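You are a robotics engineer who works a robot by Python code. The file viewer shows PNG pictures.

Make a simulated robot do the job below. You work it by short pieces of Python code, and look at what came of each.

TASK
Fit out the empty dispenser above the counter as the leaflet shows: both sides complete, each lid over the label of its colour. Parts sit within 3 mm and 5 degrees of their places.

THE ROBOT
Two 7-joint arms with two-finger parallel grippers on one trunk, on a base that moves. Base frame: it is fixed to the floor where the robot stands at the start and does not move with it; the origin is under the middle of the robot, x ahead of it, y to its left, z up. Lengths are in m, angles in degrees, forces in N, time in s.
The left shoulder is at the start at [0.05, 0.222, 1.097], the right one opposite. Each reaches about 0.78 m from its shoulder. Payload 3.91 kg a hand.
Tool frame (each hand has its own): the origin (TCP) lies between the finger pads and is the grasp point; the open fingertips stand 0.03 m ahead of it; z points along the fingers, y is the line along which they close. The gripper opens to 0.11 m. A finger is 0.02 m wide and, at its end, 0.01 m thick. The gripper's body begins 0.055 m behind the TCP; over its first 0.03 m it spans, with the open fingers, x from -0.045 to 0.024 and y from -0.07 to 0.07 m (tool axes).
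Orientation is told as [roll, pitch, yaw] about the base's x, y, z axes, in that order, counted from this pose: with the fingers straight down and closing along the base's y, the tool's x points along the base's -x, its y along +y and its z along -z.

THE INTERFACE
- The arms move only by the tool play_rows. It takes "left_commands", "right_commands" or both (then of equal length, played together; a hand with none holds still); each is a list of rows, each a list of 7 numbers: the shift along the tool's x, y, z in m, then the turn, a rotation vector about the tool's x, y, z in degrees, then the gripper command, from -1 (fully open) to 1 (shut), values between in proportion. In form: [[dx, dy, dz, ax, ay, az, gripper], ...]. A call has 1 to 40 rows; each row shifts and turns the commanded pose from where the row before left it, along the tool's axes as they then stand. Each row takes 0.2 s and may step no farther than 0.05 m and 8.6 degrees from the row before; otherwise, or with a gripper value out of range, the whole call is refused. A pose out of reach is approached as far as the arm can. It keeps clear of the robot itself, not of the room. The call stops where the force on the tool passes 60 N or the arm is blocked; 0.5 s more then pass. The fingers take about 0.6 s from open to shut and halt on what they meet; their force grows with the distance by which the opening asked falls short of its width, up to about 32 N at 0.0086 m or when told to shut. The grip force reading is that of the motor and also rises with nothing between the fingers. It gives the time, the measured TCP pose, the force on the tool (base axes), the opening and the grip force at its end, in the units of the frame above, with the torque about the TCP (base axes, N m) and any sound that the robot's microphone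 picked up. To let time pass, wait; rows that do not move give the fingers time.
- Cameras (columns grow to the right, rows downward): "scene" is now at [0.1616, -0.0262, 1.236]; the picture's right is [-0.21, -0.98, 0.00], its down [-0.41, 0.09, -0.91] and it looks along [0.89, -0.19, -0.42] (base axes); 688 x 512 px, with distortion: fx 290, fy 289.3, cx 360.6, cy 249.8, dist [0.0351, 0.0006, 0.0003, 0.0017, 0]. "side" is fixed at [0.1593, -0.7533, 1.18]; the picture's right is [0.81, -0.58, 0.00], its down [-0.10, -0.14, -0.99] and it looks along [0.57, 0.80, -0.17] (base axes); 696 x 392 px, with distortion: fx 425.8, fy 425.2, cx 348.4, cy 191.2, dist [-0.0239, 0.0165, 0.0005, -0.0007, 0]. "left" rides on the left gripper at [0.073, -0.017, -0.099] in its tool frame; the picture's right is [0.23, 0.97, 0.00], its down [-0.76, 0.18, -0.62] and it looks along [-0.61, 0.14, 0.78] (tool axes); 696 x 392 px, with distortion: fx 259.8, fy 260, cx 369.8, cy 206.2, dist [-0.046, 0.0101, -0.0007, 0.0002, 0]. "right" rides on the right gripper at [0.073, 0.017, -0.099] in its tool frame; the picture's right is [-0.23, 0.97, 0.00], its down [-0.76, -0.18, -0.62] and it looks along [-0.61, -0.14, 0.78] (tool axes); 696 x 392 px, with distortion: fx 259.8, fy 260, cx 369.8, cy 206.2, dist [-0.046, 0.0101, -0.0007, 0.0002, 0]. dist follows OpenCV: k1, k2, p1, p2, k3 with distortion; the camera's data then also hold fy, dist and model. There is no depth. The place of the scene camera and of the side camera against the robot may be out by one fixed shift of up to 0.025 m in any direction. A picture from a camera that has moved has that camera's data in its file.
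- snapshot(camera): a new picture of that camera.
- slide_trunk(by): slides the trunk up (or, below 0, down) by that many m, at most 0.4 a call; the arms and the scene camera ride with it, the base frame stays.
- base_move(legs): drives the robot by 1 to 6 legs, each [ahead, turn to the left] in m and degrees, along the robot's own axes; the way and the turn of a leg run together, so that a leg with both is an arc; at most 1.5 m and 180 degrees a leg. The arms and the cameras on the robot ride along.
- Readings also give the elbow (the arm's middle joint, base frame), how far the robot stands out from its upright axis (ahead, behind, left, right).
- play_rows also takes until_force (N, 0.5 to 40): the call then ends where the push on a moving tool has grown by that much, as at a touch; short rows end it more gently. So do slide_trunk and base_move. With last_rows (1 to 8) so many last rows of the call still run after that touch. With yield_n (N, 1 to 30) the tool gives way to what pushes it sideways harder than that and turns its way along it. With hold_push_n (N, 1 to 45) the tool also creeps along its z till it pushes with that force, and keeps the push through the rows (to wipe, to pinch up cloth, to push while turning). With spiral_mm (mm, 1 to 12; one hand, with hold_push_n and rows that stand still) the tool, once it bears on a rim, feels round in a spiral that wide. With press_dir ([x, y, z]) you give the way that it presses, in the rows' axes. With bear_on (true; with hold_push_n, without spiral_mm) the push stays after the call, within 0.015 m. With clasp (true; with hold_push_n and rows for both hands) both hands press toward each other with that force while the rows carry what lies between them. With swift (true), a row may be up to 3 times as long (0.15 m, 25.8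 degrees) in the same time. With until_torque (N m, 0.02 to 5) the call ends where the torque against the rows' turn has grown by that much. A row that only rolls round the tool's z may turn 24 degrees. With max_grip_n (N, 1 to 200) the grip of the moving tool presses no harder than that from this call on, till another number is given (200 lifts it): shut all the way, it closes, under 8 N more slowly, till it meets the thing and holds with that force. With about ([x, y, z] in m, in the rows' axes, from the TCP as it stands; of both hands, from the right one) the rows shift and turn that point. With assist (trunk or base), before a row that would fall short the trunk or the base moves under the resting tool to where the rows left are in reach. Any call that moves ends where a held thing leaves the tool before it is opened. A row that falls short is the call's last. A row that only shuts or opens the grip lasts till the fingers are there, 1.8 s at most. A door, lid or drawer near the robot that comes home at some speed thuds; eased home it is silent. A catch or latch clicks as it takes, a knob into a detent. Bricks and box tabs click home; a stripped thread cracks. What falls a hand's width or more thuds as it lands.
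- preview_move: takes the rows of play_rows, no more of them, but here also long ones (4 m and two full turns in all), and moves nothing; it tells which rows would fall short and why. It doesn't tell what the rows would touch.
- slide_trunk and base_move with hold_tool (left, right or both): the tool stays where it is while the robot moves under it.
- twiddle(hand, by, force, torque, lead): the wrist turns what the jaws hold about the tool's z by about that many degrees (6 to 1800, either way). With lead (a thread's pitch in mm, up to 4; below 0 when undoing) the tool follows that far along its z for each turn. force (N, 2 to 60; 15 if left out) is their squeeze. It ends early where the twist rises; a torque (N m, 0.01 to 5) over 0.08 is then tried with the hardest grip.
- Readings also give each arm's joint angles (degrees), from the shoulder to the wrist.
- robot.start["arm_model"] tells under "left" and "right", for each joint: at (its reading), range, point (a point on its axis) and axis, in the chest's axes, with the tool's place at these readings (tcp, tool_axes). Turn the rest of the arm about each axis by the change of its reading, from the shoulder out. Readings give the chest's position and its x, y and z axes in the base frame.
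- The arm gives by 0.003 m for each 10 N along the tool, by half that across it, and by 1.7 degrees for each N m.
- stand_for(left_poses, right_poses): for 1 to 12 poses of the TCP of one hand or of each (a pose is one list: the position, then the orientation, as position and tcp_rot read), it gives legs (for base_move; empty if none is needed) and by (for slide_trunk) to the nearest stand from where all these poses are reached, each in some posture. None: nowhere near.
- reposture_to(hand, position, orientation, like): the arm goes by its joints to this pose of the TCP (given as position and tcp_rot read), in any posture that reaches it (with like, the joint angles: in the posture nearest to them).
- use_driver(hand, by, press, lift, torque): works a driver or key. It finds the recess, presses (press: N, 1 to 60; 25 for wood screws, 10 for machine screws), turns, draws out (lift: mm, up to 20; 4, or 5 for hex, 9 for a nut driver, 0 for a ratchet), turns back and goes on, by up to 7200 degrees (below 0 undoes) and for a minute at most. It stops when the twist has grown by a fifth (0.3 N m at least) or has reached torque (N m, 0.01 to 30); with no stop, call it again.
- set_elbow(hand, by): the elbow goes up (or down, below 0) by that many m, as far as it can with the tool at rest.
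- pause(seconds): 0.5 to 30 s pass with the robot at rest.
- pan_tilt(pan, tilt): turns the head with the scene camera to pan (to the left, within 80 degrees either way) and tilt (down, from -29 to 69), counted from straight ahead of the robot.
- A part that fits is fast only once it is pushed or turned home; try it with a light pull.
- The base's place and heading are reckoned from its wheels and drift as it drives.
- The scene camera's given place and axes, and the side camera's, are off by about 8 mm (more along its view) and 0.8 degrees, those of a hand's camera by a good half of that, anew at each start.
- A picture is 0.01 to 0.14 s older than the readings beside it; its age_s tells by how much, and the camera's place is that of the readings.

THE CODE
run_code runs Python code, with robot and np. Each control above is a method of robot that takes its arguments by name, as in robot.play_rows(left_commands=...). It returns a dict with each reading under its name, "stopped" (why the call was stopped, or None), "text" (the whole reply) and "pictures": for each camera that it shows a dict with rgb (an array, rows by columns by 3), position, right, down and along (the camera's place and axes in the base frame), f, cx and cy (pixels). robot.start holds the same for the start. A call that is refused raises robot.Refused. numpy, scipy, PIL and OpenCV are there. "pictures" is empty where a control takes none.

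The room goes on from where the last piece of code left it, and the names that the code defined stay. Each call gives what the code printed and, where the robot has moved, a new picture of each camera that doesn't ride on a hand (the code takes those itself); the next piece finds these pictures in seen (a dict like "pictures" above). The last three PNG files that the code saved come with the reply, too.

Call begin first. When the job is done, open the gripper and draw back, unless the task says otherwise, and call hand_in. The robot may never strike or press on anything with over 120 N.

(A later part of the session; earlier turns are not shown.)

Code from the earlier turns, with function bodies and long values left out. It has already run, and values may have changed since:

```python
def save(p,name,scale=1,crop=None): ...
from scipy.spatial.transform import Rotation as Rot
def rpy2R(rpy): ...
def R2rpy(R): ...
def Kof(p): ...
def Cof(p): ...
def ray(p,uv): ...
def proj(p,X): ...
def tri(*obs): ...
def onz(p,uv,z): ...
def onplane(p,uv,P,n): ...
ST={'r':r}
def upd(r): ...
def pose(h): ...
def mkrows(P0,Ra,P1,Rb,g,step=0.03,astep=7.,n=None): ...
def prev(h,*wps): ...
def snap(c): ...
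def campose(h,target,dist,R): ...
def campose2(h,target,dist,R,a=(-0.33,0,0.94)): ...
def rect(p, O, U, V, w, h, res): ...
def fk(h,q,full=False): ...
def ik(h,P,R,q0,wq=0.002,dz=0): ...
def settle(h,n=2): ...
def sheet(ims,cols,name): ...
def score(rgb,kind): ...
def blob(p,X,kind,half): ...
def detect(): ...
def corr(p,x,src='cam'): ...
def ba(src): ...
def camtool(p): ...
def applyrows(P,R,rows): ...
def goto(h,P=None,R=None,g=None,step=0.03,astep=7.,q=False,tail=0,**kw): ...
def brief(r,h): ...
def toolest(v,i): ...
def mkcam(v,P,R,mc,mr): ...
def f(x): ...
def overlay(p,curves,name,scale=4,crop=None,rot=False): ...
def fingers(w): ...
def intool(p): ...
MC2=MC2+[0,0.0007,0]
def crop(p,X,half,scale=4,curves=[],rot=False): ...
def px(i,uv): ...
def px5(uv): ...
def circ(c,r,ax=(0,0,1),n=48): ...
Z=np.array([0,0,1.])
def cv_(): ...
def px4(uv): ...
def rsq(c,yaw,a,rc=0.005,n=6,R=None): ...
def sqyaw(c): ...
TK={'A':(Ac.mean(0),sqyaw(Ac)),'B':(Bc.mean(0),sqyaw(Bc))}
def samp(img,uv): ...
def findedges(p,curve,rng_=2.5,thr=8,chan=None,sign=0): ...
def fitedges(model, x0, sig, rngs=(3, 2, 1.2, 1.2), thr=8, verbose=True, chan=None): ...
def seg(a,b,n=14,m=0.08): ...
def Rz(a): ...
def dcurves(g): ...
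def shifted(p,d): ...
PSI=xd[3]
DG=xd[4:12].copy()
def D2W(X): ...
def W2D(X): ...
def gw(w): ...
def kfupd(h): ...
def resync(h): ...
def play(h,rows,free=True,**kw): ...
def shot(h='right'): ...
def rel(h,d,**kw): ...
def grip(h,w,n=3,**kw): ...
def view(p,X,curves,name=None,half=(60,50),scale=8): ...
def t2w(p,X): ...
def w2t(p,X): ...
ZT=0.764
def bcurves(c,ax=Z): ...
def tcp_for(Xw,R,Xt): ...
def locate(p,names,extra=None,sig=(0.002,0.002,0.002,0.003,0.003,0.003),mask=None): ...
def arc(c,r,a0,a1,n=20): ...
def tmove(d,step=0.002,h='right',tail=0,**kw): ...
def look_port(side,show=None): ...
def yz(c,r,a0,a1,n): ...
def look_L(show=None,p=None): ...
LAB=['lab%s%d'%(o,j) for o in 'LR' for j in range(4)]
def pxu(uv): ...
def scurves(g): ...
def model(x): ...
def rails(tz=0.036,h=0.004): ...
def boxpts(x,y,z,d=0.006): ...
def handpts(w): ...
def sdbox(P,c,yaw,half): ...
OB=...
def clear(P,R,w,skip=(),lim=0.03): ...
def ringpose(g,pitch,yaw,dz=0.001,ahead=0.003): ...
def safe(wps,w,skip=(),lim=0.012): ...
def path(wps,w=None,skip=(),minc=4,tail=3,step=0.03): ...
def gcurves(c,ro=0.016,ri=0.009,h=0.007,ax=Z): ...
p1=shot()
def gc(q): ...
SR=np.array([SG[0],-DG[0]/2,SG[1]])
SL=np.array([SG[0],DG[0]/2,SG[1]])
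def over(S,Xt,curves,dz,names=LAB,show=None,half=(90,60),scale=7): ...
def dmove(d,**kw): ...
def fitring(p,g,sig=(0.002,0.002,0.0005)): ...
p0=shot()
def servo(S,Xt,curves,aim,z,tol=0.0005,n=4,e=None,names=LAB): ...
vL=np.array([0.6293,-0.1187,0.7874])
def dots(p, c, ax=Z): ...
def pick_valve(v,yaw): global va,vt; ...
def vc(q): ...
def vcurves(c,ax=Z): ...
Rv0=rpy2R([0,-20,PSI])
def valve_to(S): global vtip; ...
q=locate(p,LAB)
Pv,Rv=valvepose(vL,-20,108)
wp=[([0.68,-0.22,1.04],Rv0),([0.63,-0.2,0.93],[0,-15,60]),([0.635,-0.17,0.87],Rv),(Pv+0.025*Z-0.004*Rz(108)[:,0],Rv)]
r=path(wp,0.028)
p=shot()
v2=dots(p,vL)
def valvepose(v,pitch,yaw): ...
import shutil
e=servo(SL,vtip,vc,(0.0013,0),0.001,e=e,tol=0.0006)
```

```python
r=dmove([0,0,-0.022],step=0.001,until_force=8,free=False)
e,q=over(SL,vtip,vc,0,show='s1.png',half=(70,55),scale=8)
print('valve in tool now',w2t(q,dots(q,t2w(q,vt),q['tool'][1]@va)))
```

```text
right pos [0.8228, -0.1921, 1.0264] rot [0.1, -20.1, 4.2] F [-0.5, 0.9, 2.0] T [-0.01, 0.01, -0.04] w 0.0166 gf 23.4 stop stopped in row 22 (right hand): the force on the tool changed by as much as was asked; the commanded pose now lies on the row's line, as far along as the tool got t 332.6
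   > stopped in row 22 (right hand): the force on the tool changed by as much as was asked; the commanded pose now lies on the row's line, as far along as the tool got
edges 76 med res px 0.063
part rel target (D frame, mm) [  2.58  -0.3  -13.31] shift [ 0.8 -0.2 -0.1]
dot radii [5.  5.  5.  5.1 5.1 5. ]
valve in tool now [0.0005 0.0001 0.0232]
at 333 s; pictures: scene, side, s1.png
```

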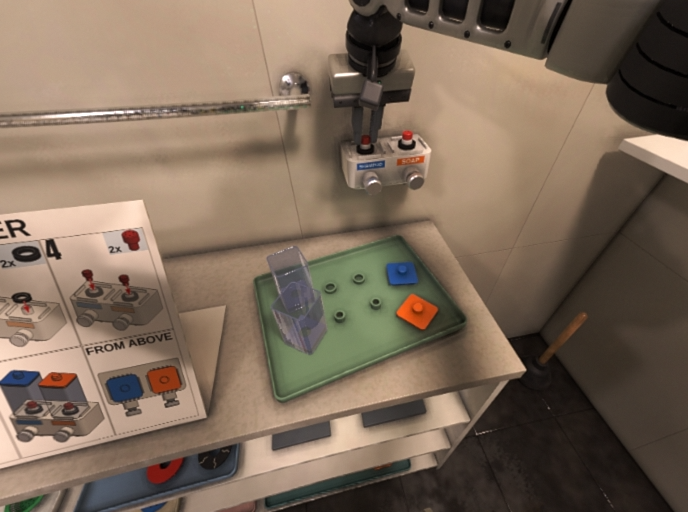

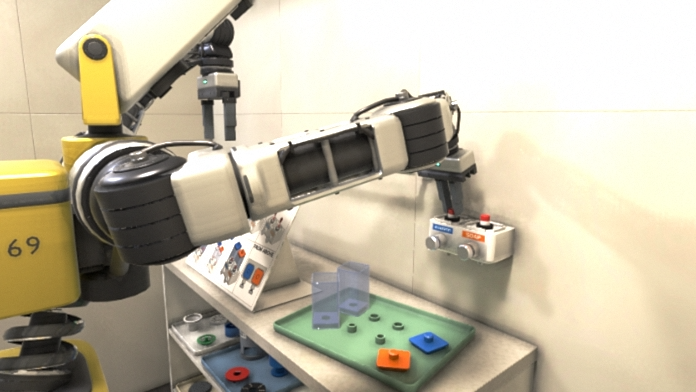

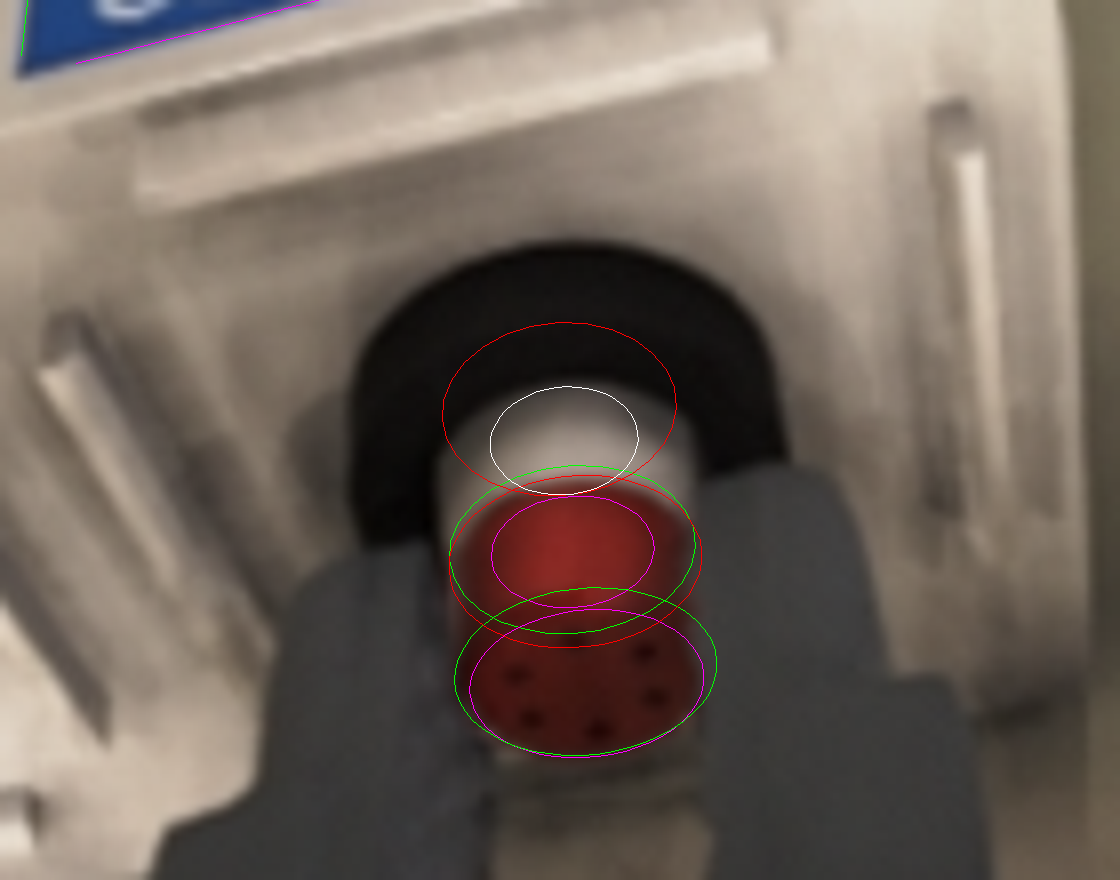

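```python
grip('right',0.027,4,max_grip_n=200)
dmove([0,0,0.022],step=0.004,tail=2,free=False);resync('right')
OB['spigL']=(D2W(SL-0.002*Z),PSI,[0.009,0.009,0.012])
path([([0.79,-0.225,1.06],Rv0)],tail=0)
path([([0.775,-0.24,1.055],[0,-15,PSI])],0.11);W1=locate(shot(),LAB)
path([([0.765,-0.24,1.035],[0,-45,PSI])],0.11);W2=locate(shot(),LAB)
path([([0.755,-0.24,1.025],[0,-62,PSI])],0.11);W3=locate(shot(),LAB)
for i,q in enumerate((W1,W2,W3)):
    view(q,D2W([0.045,0,0.045]),[D2W(c) for S in(SL,SR) for c in [circ(S+0.0102*Z,0.008),circ(S,0.009)]],'s%d.png'%i,(100,45),7)
```

```text
right pos [0.8227, -0.1922, 1.0261] rot [0.1, -19.8, 4.6] F [0.0, 0.3, -0.4] T [-0.01, -0.02, 0.01] w 0.0269 gf 0.1 stop None t 333.7
right pos [0.8233, -0.1925, 1.0461] rot [0.1, -19.8, 4.6] F [-0.2, 0.1, -0.5] T [0.0, 0.02, 0.01] w 0.0269 gf 0.0 stop None t 335.4
clearance<lim: {}
right pos [0.7884, -0.2237, 1.0597] rot [0.0, -20.1, 4.5] F [-0.3, -0.7, 0.3] T [-0.04, 0.02, -0.02] w 0.0269 gf 0.0 stop None t 336.3
clearance<lim: {}
right pos [0.7754, -0.2398, 1.053] rot [0.0, -15.0, 4.8] F [0.7, -0.4, 0.2] T [0.01, 0.03, -0.03] w 0.1099 gf 0.0 stop None t 337.3
edges 76 med res px 0.073
clearance<lim: {}
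right pos [0.766, -0.2402, 1.0362] rot [-0.2, -45.0, 4.7] F [-0.2, 0.2, 0.7] T [-0.04, -0.02, 0.01] w 0.1099 gf 0.0 stop None t 339.0
edges 76 med res px 0.065
clearance<lim: {}
right pos [0.7561, -0.2407, 1.0252] rot [-0.4, -62.2, 4.8] F [-0.2, 0.4, 0.5] T [-0.02, -0.01, 0.0] w 0.1099 gf 0.0 stop None t 340.3
edges 76 med res px 0.132
at 340 s; pictures: scene, side, s0.png, s1.png, s2.png
```

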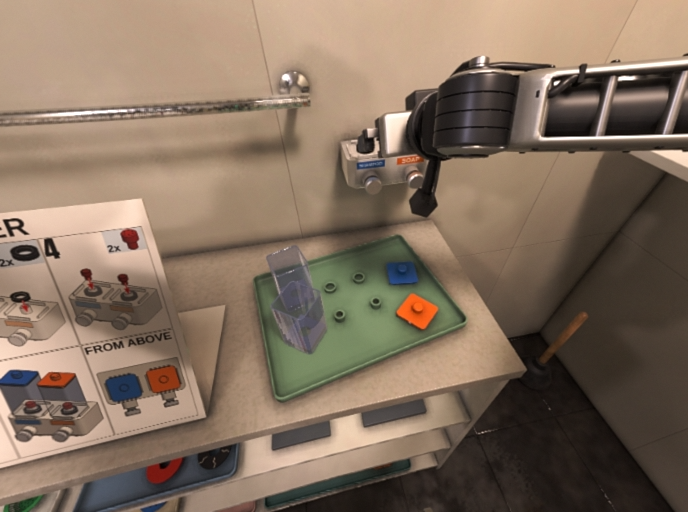

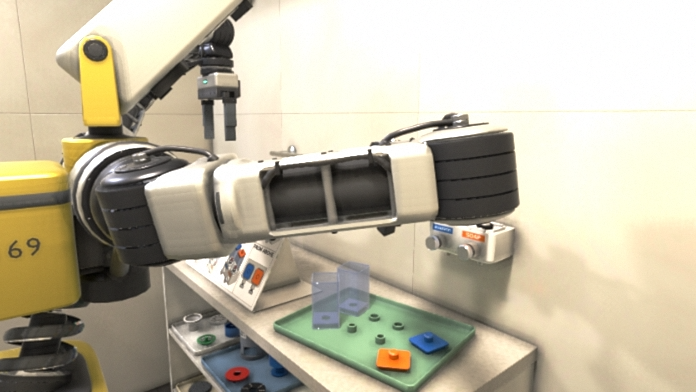

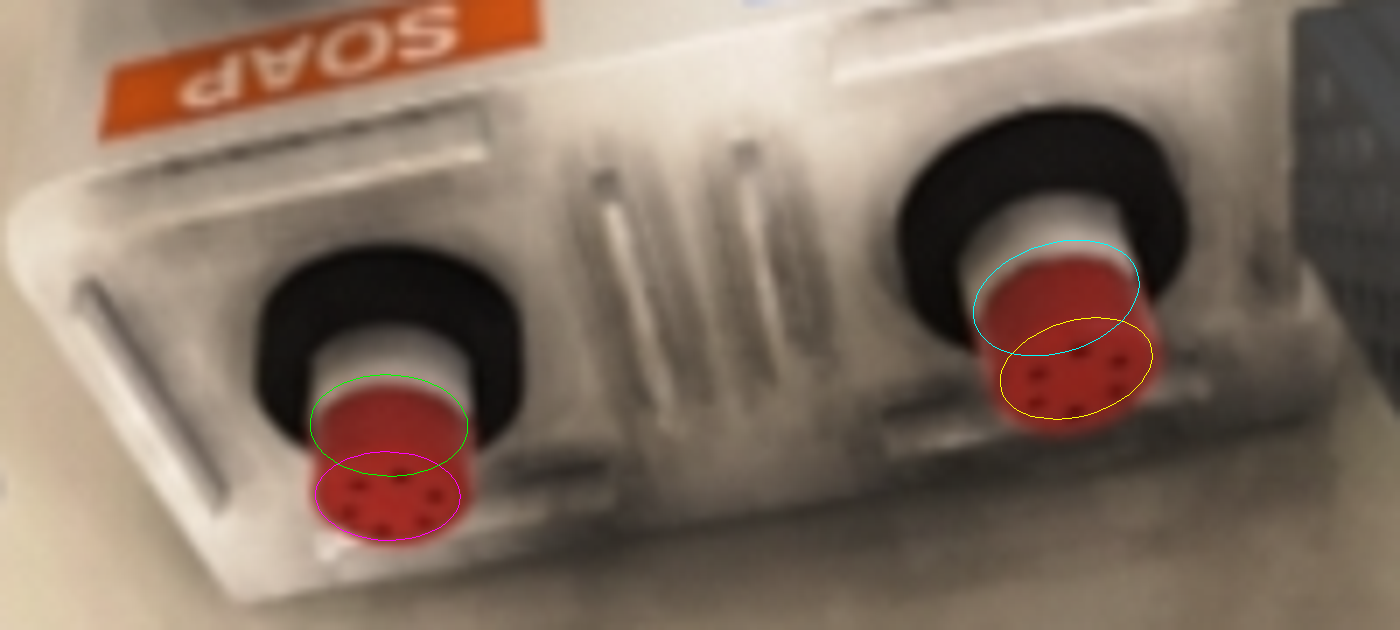

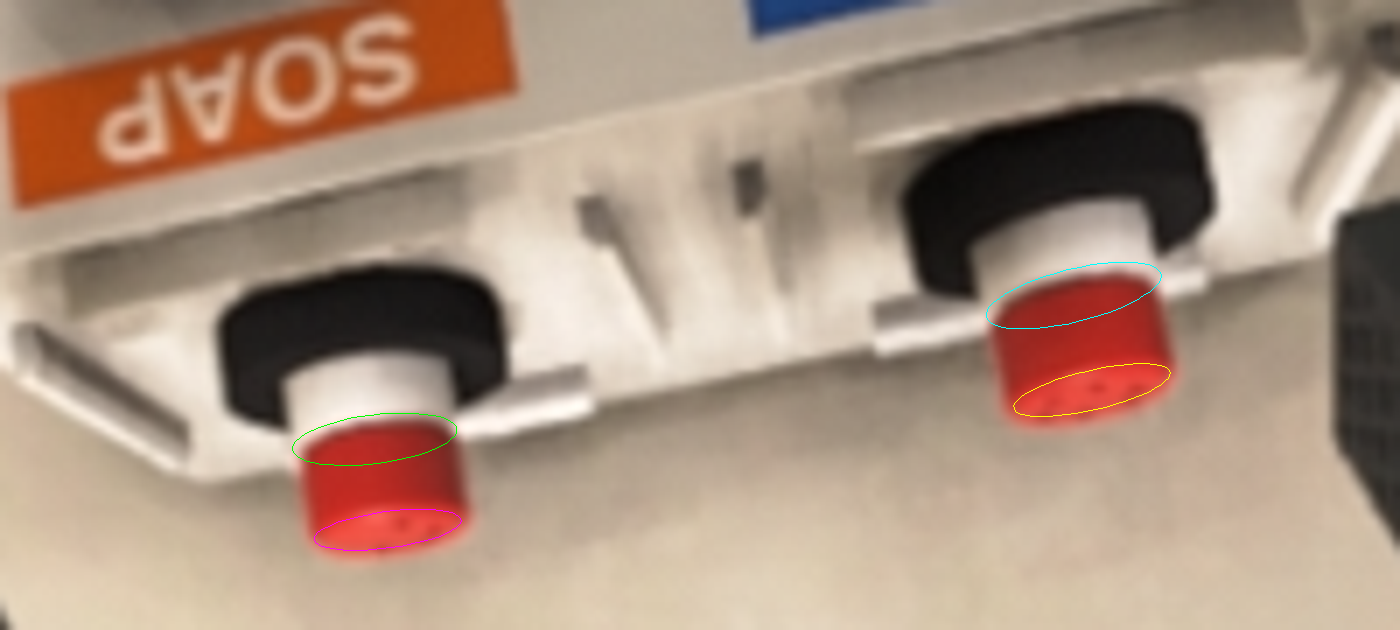

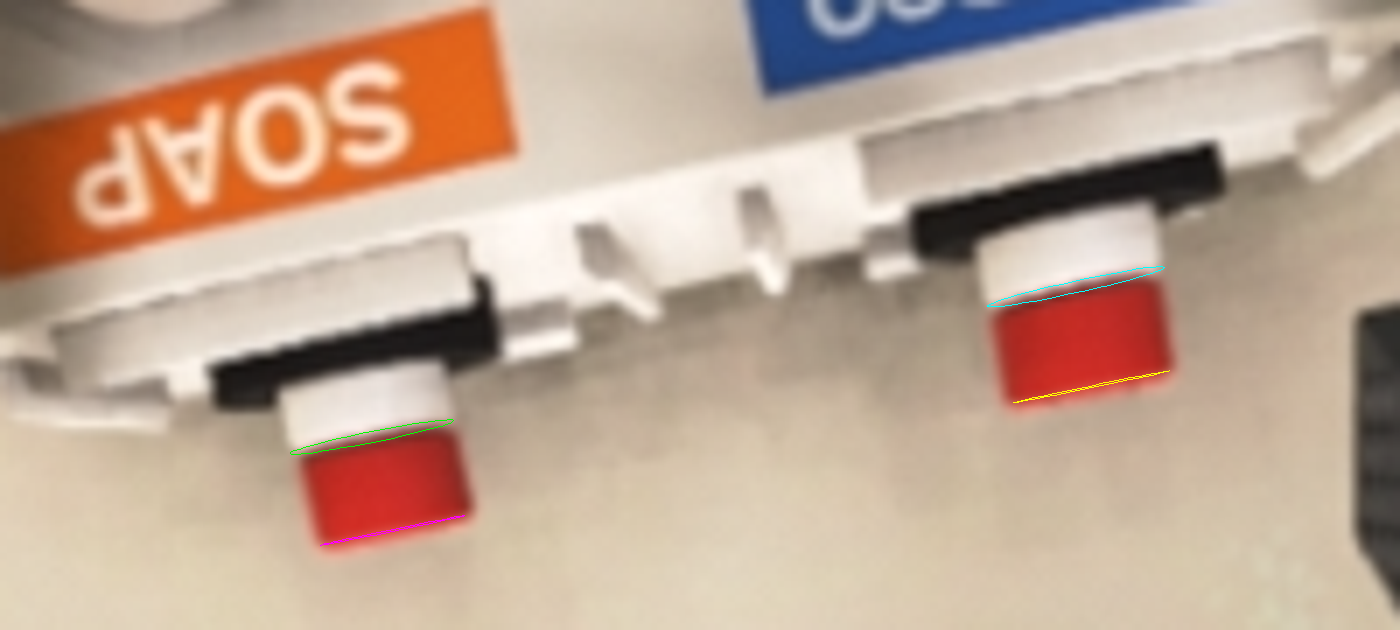

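```python
for S in(SL,SR):
    a_=dots(W1,D2W(S+[0.001,0,0.0107]));print(W2D(a_))
path([([0.68,-0.22,1.02],[0,-12,PSI])],0.076)
r=upd(robot.slide_trunk(by=0.11));print(r['chest position'],r['trunk travel left (down, up)'],r['stopped']);r=upd(robot.pause(seconds=0.5));resync('right');resync('left');brief(r,'right')
TH=0.0985
def tankpose(c,yaw,pitch=-12):
    R=rpy2R([0,pitch,yaw]);return tcp_for(np.array(c)-0.021*Z-0.003*Rz(yaw)[:,0],R,[0,0,0.03]),R
TK['A'][0][2]=TK['B'][0][2]=0.863
print('B',clear(*tankpose(*TK['B']),0.076,('tankB',)))
for y in(-31.8,58.2): print('A',y,clear(*tankpose(TK['A'][0],y),0.076,('tankA','tankB')))
SX=0.0487;ZD=0.0362
TL_=np.array([SX,DG[0]/2,ZD]);TR_=np.array([SX,-DG[0]/2,ZD])
for T in(TL_,TR_):
    P,R=tankpose(D2W(T+TH*Z),PSI);print(P,clear(P,R,0.064))
    prev('right',(P+0.04*Z,R),(P,R))
    print(ik('right',P+0.04*Z,R,ST['r']['right_joint angles']))
```

```text
dot radii [5.1 4.9 4.8 4.9 4.9 5. ]
[0.0493 0.038  0.0604]
dot radii [5.2 5.4 5.1 5.1 5.2 5.1]
[ 0.0487 -0.0378  0.0604]
clearance<lim: {}
right pos [0.6801, -0.2198, 1.0215] rot [0.1, -12.1, 4.9] F [0.2, 0.9, 0.0] T [0.01, 0.01, 0.02] w 0.0754 gf 0.0 stop None t 342.6
[0.1886, -0.1, 1.2072] [-0.449, 0.033] None
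right pos [0.6797, -0.2212, 1.1315] rot [0.2, -12.1, 4.8] F [0.0, 0.1, 0.4] T [0.01, -0.03, -0.02] w 0.0754 gf 0.1 stop None t 345.1
B []
A -31.8 []
A 58.2 []
[ 0.8195 -0.1931  1.0875] [(21, 'body', 'wall')]
every row is in reach
(array([101.1617,  10.4228, -90.0474,  43.5053,  90.0564, -88.9723,  30.4027]), np.float64(5.882105448313733e-06), np.float64(0.003802667951233717), array([ 0.5374, -0.3449,  1.2646]))
[ 0.8257 -0.2686  1.0875] [(21, 'body', 'wall')]
every row is in reach
(array([101.2336,  19.9485, -90.4114,  47.0343,  90.4393, -88.7772,  24.4037]), np.float64(3.547555475250184e-06), np.float64(0.0029157886340539754), array([ 0.5295, -0.3937,  1.263 ]))
at 345 s; pictures: scene, side
```

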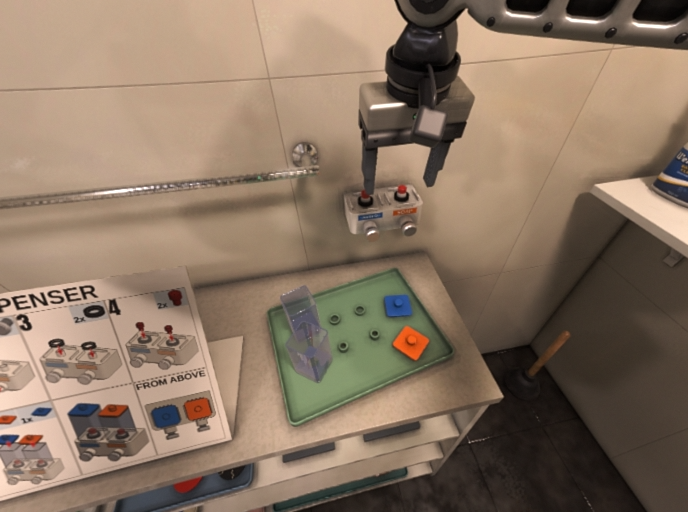

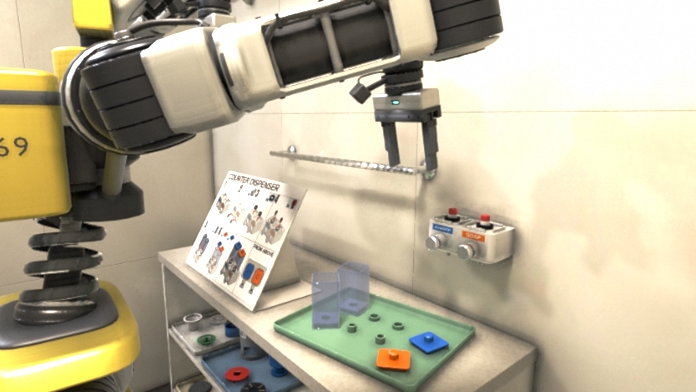

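```python
OB['leaflet']=(np.array([0.6,0.285,0.89]),PSI,[0.14,0.215,0.14])
Pt,Rt=tankpose(*TK['B'])
r=path([([0.67,-0.08,1.0],Rt),(Pt+0.035*Z,Rt)],0.078);print(r['right_joint angles'])
def tcurves(c,yaw,R=np.eye(3)):
    ax=R[:,2];return [rsq(c,yaw,0.056,R=R),rsq(c-TH*ax,yaw,0.056,R=R),circ(c-0.0885*ax,0.01,ax)]
p=shot();view(p,TK['B'][0]-0.03*Z,tcurves(*TK['B']),'s0.png',(100,100),6)
```

```text
clearance<lim: {}
right pos [0.6826, -0.0432, 0.9079] rot [0.2, -12.0, 23.6] F [0.6, -0.6, 0.3] T [-0.01, -0.02, -0.01] w 0.0778 gf 0.1 stop None t 348.4
[84.8, 5.2, -104.7, 74.8, 79.1, -66.2, 52.0]
at 348 s; pictures: scene, side, s0.png
```

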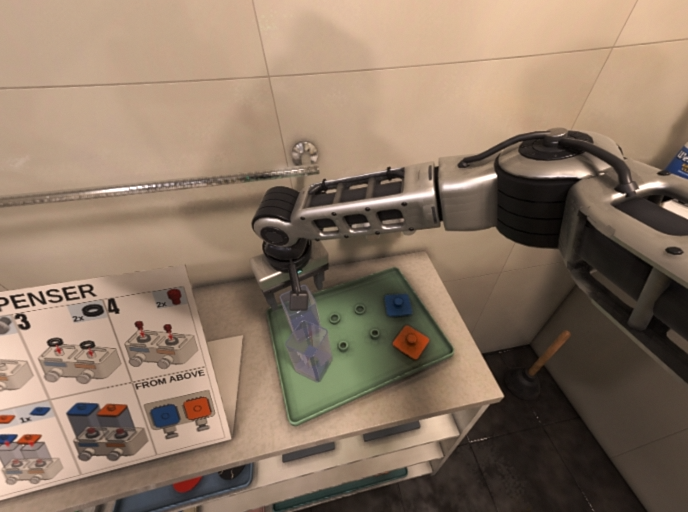

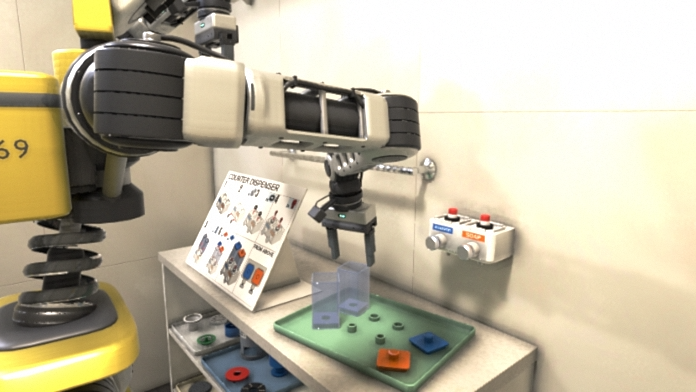

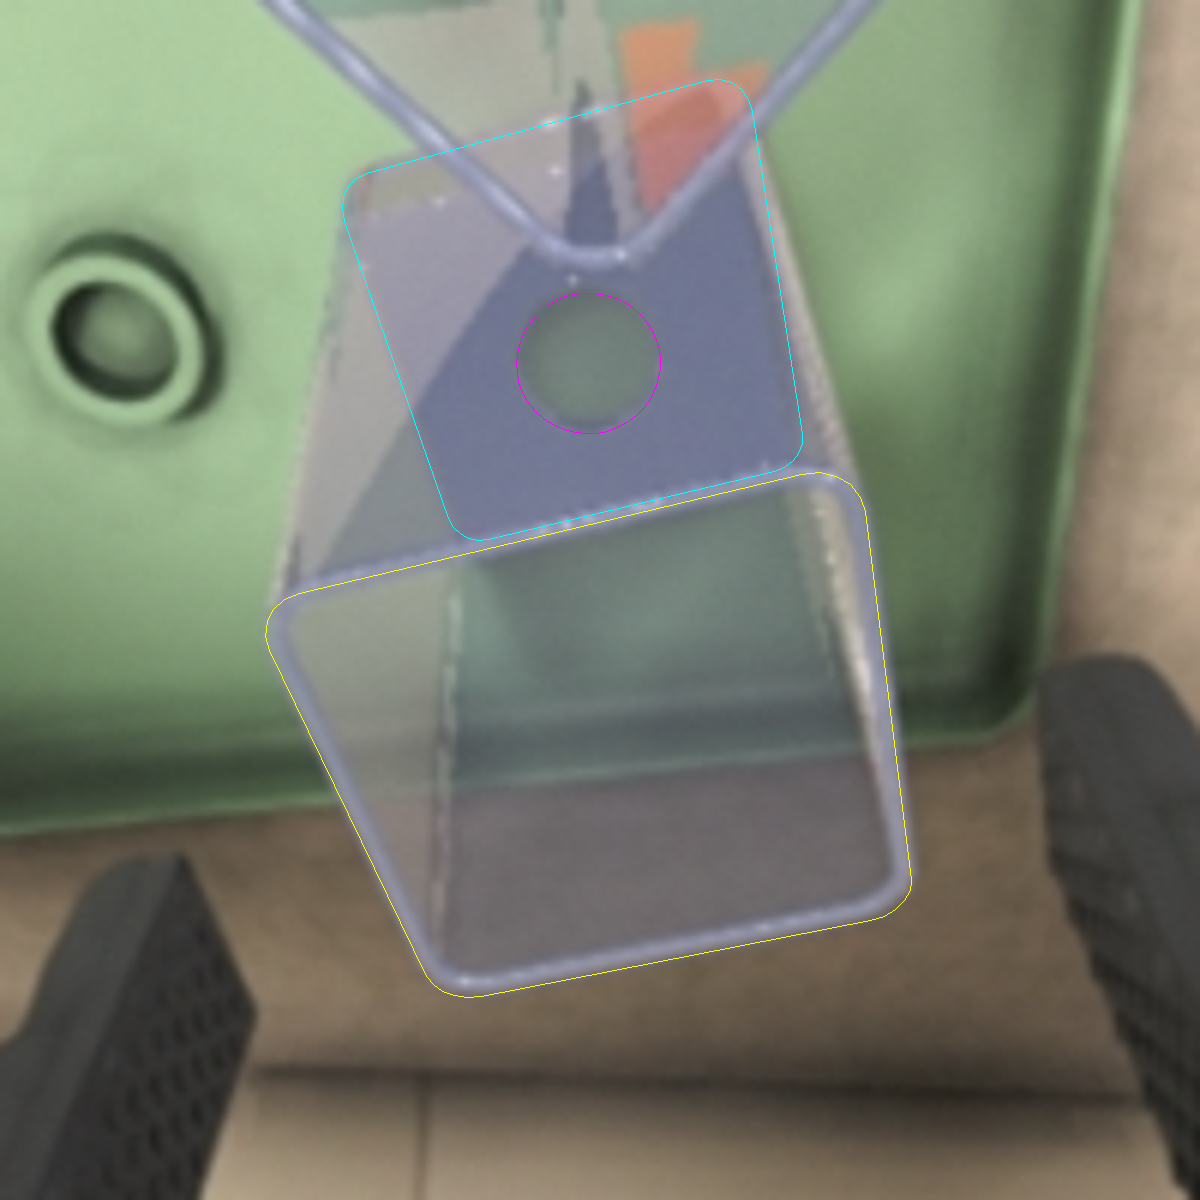

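```python
TH=0.098
def pick_tank(k,yaw):
    global kt,kR,p0,p1
    c=TK[k][0]*[1,1,0]+[0,0,ZT+TH]
    Pt,Rt=tankpose(c,yaw)
    r=goto('right',Pt,Rt,step=0.005,tail=3,until_force=3);assert not r['stopped']
    p0=shot()
    grip('right',0.062,2);grip('right',0.0,7,max_grip_n=25)
    p1=shot();kt=w2t(p1,c);kR=p1['tool'][1].T@Rz(yaw);print(kt)
    rel('right',[0,0,0.02],step=0.004,tail=2)
    p=shot()
    sheet([view(q,t2w(q,kt+0.02*Z),kc(q),None,(85,120),3) for q in(p0,p1,p)],3,'s0.png')
def kc(q): return [t2w(q,c) for c in tcurves(kt,0,kR)]
pick_tank('B',TK['B'][1])
```

```text
right pos [0.6792, -0.0446, 0.8699] rot [0.2, -12.0, 23.6] F [0.6, 0.4, -0.1] T [-0.02, 0.03, -0.01] w 0.0778 gf 0.0 stop None t 350.8
right pos [0.6792, -0.0447, 0.8699] rot [0.2, -12.0, 23.6] F [-0.1, -0.3, 0.3] T [-0.03, 0.01, -0.06] w 0.0616 gf 0.1 stop None t 351.6
right pos [0.6792, -0.0445, 0.8699] rot [0.2, -12.0, 23.6] F [-0.4, -0.1, -0.3] T [0.02, -0.01, 0.0] w 0.0554 gf 24.6 stop None t 353.4
[-0.0084  0.0002  0.0101]
right pos [0.6798, -0.0441, 0.8892] rot [0.2, -12.0, 23.6] F [0.1, 0.7, 0.4] T [0.0, -0.01, 0.0] w 0.0554 gf 24.3 stop None t 355.1
at 355 s; pictures: scene, side, s0.png
```

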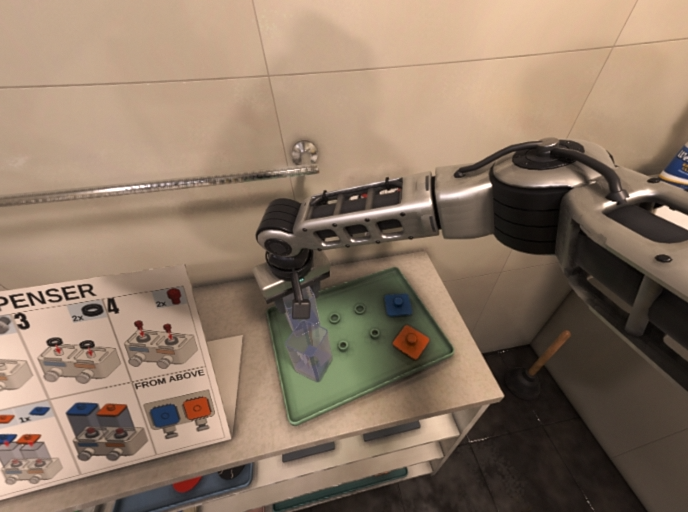

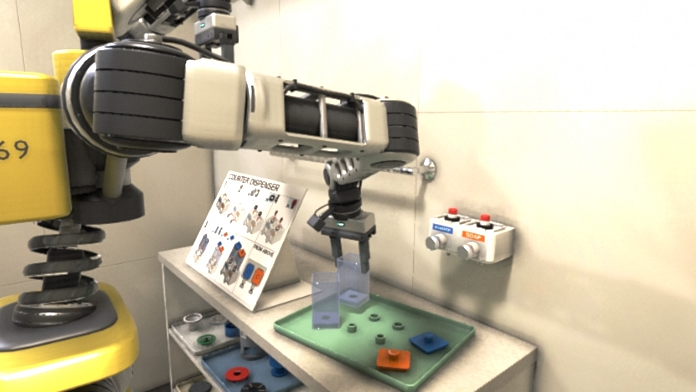

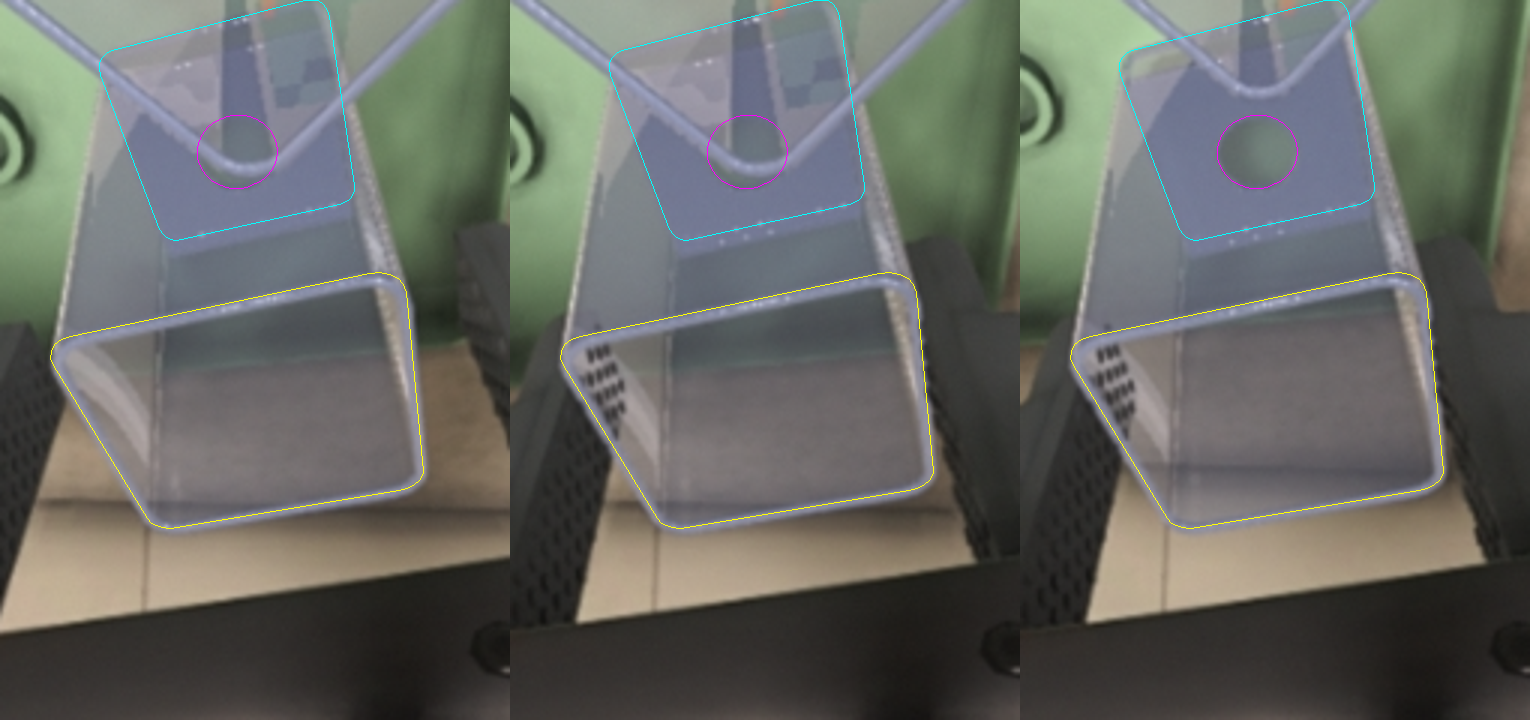

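```python
del OB['tankB']
Rk=rpy2R([0,-12,PSI])
rel('right',[0.004,0,0.11],step=0.02,q=True)
path([([0.68,-0.19,1.08],Rk)])
p=shot()
def tank_edges(x):
    R=kR@Rot.from_rotvec(x[3:6]).as_matrix();c=kt+x[:3];a=0.028+x[6];ax=R[:,2]
    def T(P): return c+np.array(P)@R.T
    e=0.021
    cs=[T(seg([a,-e,0],[a,e,0],14,0)),T(seg([-a,-e,0],[-a,e,0],14,0)),T(seg([-a,-e,-TH],[-a,e,-TH],14,0)),T(circ([0,0,-0.0885],0.01+x[7],n=28))]
    # silhouette edges: the rounded vertical corners as seen from the camera
    cam=(MC2-c)@R
    for cc in([-1,1],[-1,-1]):
        o=np.array(cc)*(a-0.005);d=o-cam[:2];L=np.linalg.norm(d);d/=L;n=np.array([-d[1],d[0]])*cc[1];s_=0.005/L
        q=o+0.005*(n*np.sqrt(1-s_*s_)-d*s_)
        cs.append(T(seg([q[0],q[1],-0.004],[q[0],q[1],-TH+0.002],24,0)))
    return cs
pl=intool(p)
x=fitedges(lambda x:[(pl,c) for c in tank_edges(x)],np.zeros(8),[0.001,0.0005,0.001,0.005,0.005,0.005,0.0003,0.0005],rngs=(1.5,1.2,1),thr=4);print(x*1000)
view(pl,kt+0.025*Z,tank_edges(x),'s0.png',(90,125),5)
```

```text
clearance<lim: {}
right pos [0.6795, -0.1901, 1.0815] rot [-0.2, -12.2, 4.7] F [-0.1, -0.4, -0.9] T [-0.01, 0.0, -0.01] w 0.0554 gf 24.6 stop None t 358.6
edges 91 med res px 0.19
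[-0.9382 -0.0372  1.2709 -2.1131  6.792   0.4942  0.2452 -0.0423]
at 359 s; pictures: scene, side, s0.png
```

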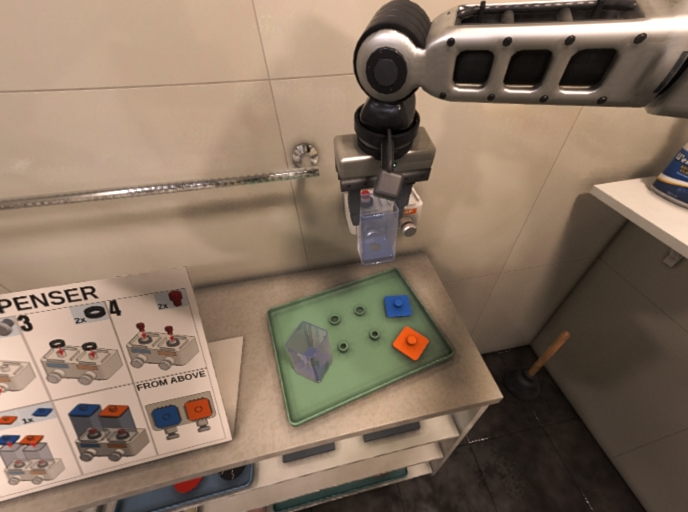

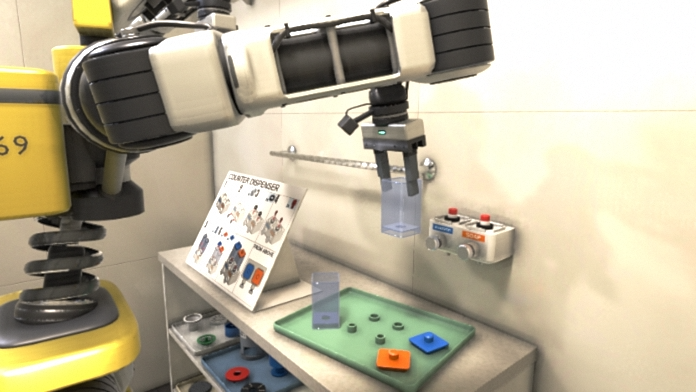

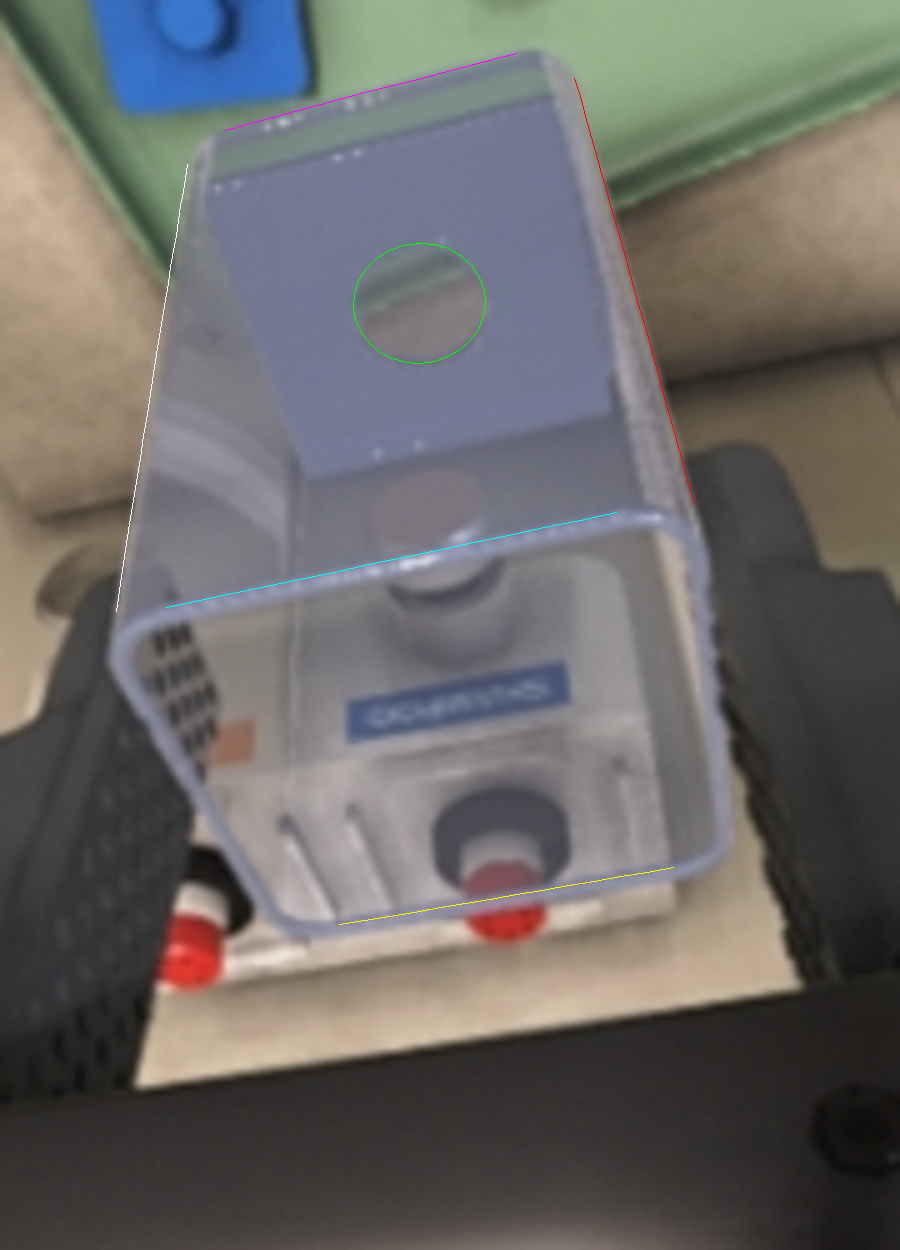

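```python
def set_hole(x):
    global kt,kb
    R=kR@Rot.from_rotvec(x[3:6]).as_matrix();h=kt+x[:3]-0.0885*R[:,2];h0=kt-0.0885*kR[:,2]
    d=h-MC2;h1=MC2+d*((h0-MC2)@kR[:,2])/(d@kR[:,2]);print('hole shift',(h1-h0)*1000)
    kt=kt+h1-h0;kb=kt-TH*kR[:,2]
set_hole(x)
Rk=Rz(PSI)@kR.T;print(R2rpy(Rk))
wp=[(tcp_for(D2W(TL_+[-0.12,0,0.045]),Rk,kb),Rk),(tcp_for(D2W(TL_+[0,0,0.04]),Rk,kb),Rk),(tcp_for(D2W(TL_+[0,0,0.028]),Rk,kb),Rk)]
prev('right',*wp)
path(wp,step=0.015)
p=shot()
overlay(p,[D2W(c) for k,c in dcurves(DG).items() if k in LAB]+kc(p)+[D2W(circ([SX,s_*DG[0]/2,0.0603],0.009)) for s_ in(1,-1)],'s0.png',5,(220,0,460,200))
```

```text
hole shift [ 0.0247 -0.1161 -0.0055]
[  0.1346 -12.0181   4.5091]
every row is in reach
clearance<lim: {}
right pos [0.8192, -0.1917, 1.1146] rot [-0.1, -12.2, 5.0] F [0.1, 0.4, -0.2] T [0.04, -0.01, 0.01] w 0.0554 gf 24.1 stop None t 362.9
at 363 s; pictures: scene, side, s0.png
```

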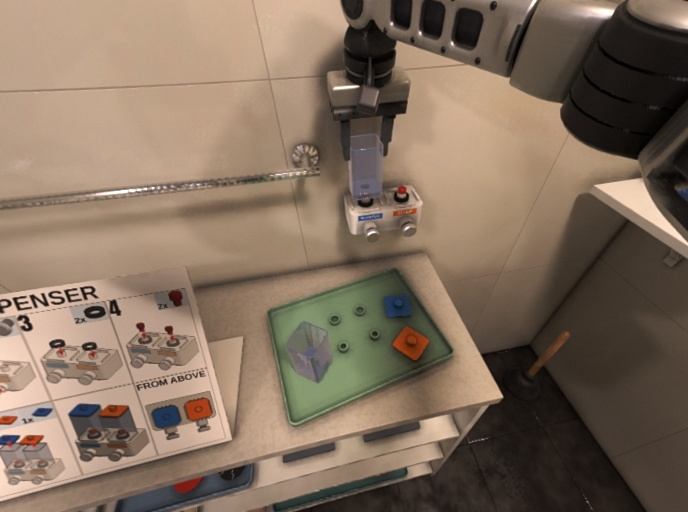

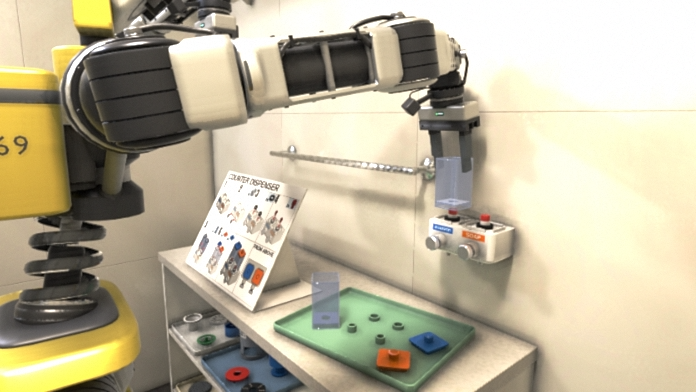

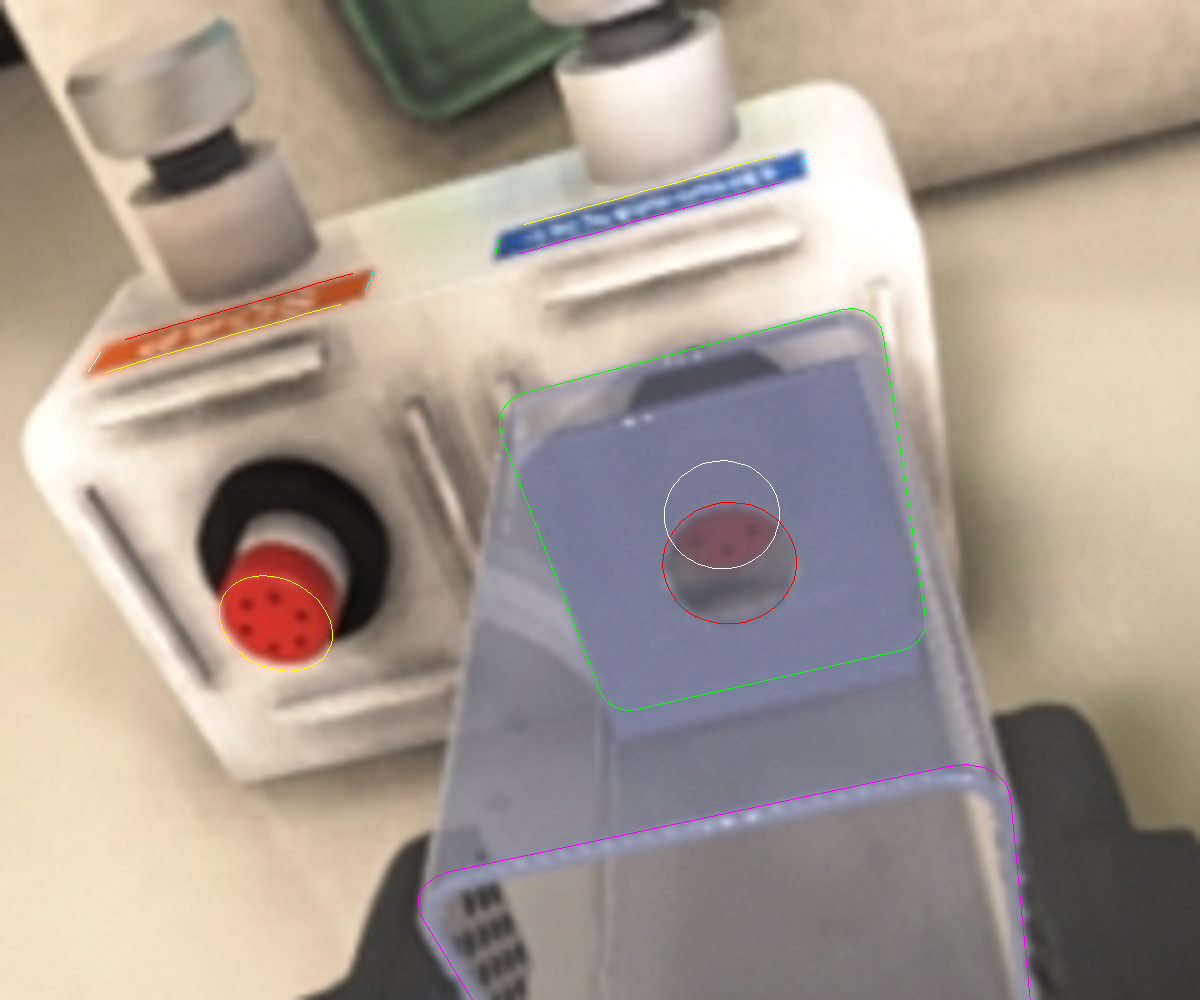

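```python
def tank_show(q,name):
    print('tank rot in D',Rot.from_matrix(Rz(-PSI)@q['tool'][1]@kR).as_euler('xyz',degrees=True).round(2))
    view(q,t2w(q,kb),q['cur']+kc(q)+[D2W(circ([SX,s_*DG[0]/2,0.0603],0.009)) for s_ in(1,-1)],name,(115,85),6)
e=servo(TL_,kb,kc,(0.0002,0),0.019,tol=0.0006)
r=dmove([0,0,-0.026],step=0.001,until_force=4,free=False)
e,q=over(TL_,kb,kc,0);tank_show(q,'s0.png')
```

```text
edges 76 med res px 0.093
part rel target (D frame, mm) [ 0.5   0.79 27.79] shift [-0.4  0.3 -0.1]
edges 76 med res px 0.093
part rel target (D frame, mm) [-0.5  -1.78 19.44] shift [ 0.1 -0.8 -0.3]
edges 75 med res px 0.101
part rel target (D frame, mm) [-0.32 -0.54 19.39] shift [-0.7 -0.8  0. ]
edges 75 med res px 0.095
part rel target (D frame, mm) [-0.32 -0.73 19.46] shift [-0.9 -1.   0.2]
edges 75 med res px 0.091
part rel target (D frame, mm) [-0.1   0.33 19.35] shift [-0.7 -0.6  0.5]
right pos [0.818, -0.193, 1.087] rot [0.0, -12.0, 4.9] F [-0.4, -3.0, 0.7] T [0.13, 0.07, 0.02] w 0.0554 gf 24.0 stop stopped in row 25 (right hand): the force on the tool changed by as much as was asked; the commanded pose now lies on the row's line, as far along as the tool got t 372.4
   > heard: snap
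   > stopped in row 25 (right hand): the force on the tool changed by as much as was asked; the commanded pose now lies on the row's line, as far along as the tool got
edges 76 med res px 0.068
part rel target (D frame, mm) [ 0.5  -0.4  -0.79] shift [ 0.1 -1.2 -0.7]
tank rot in D [-0.17 -0.06  0.31]
at 372 s; pictures: scene, side, s0.png
```

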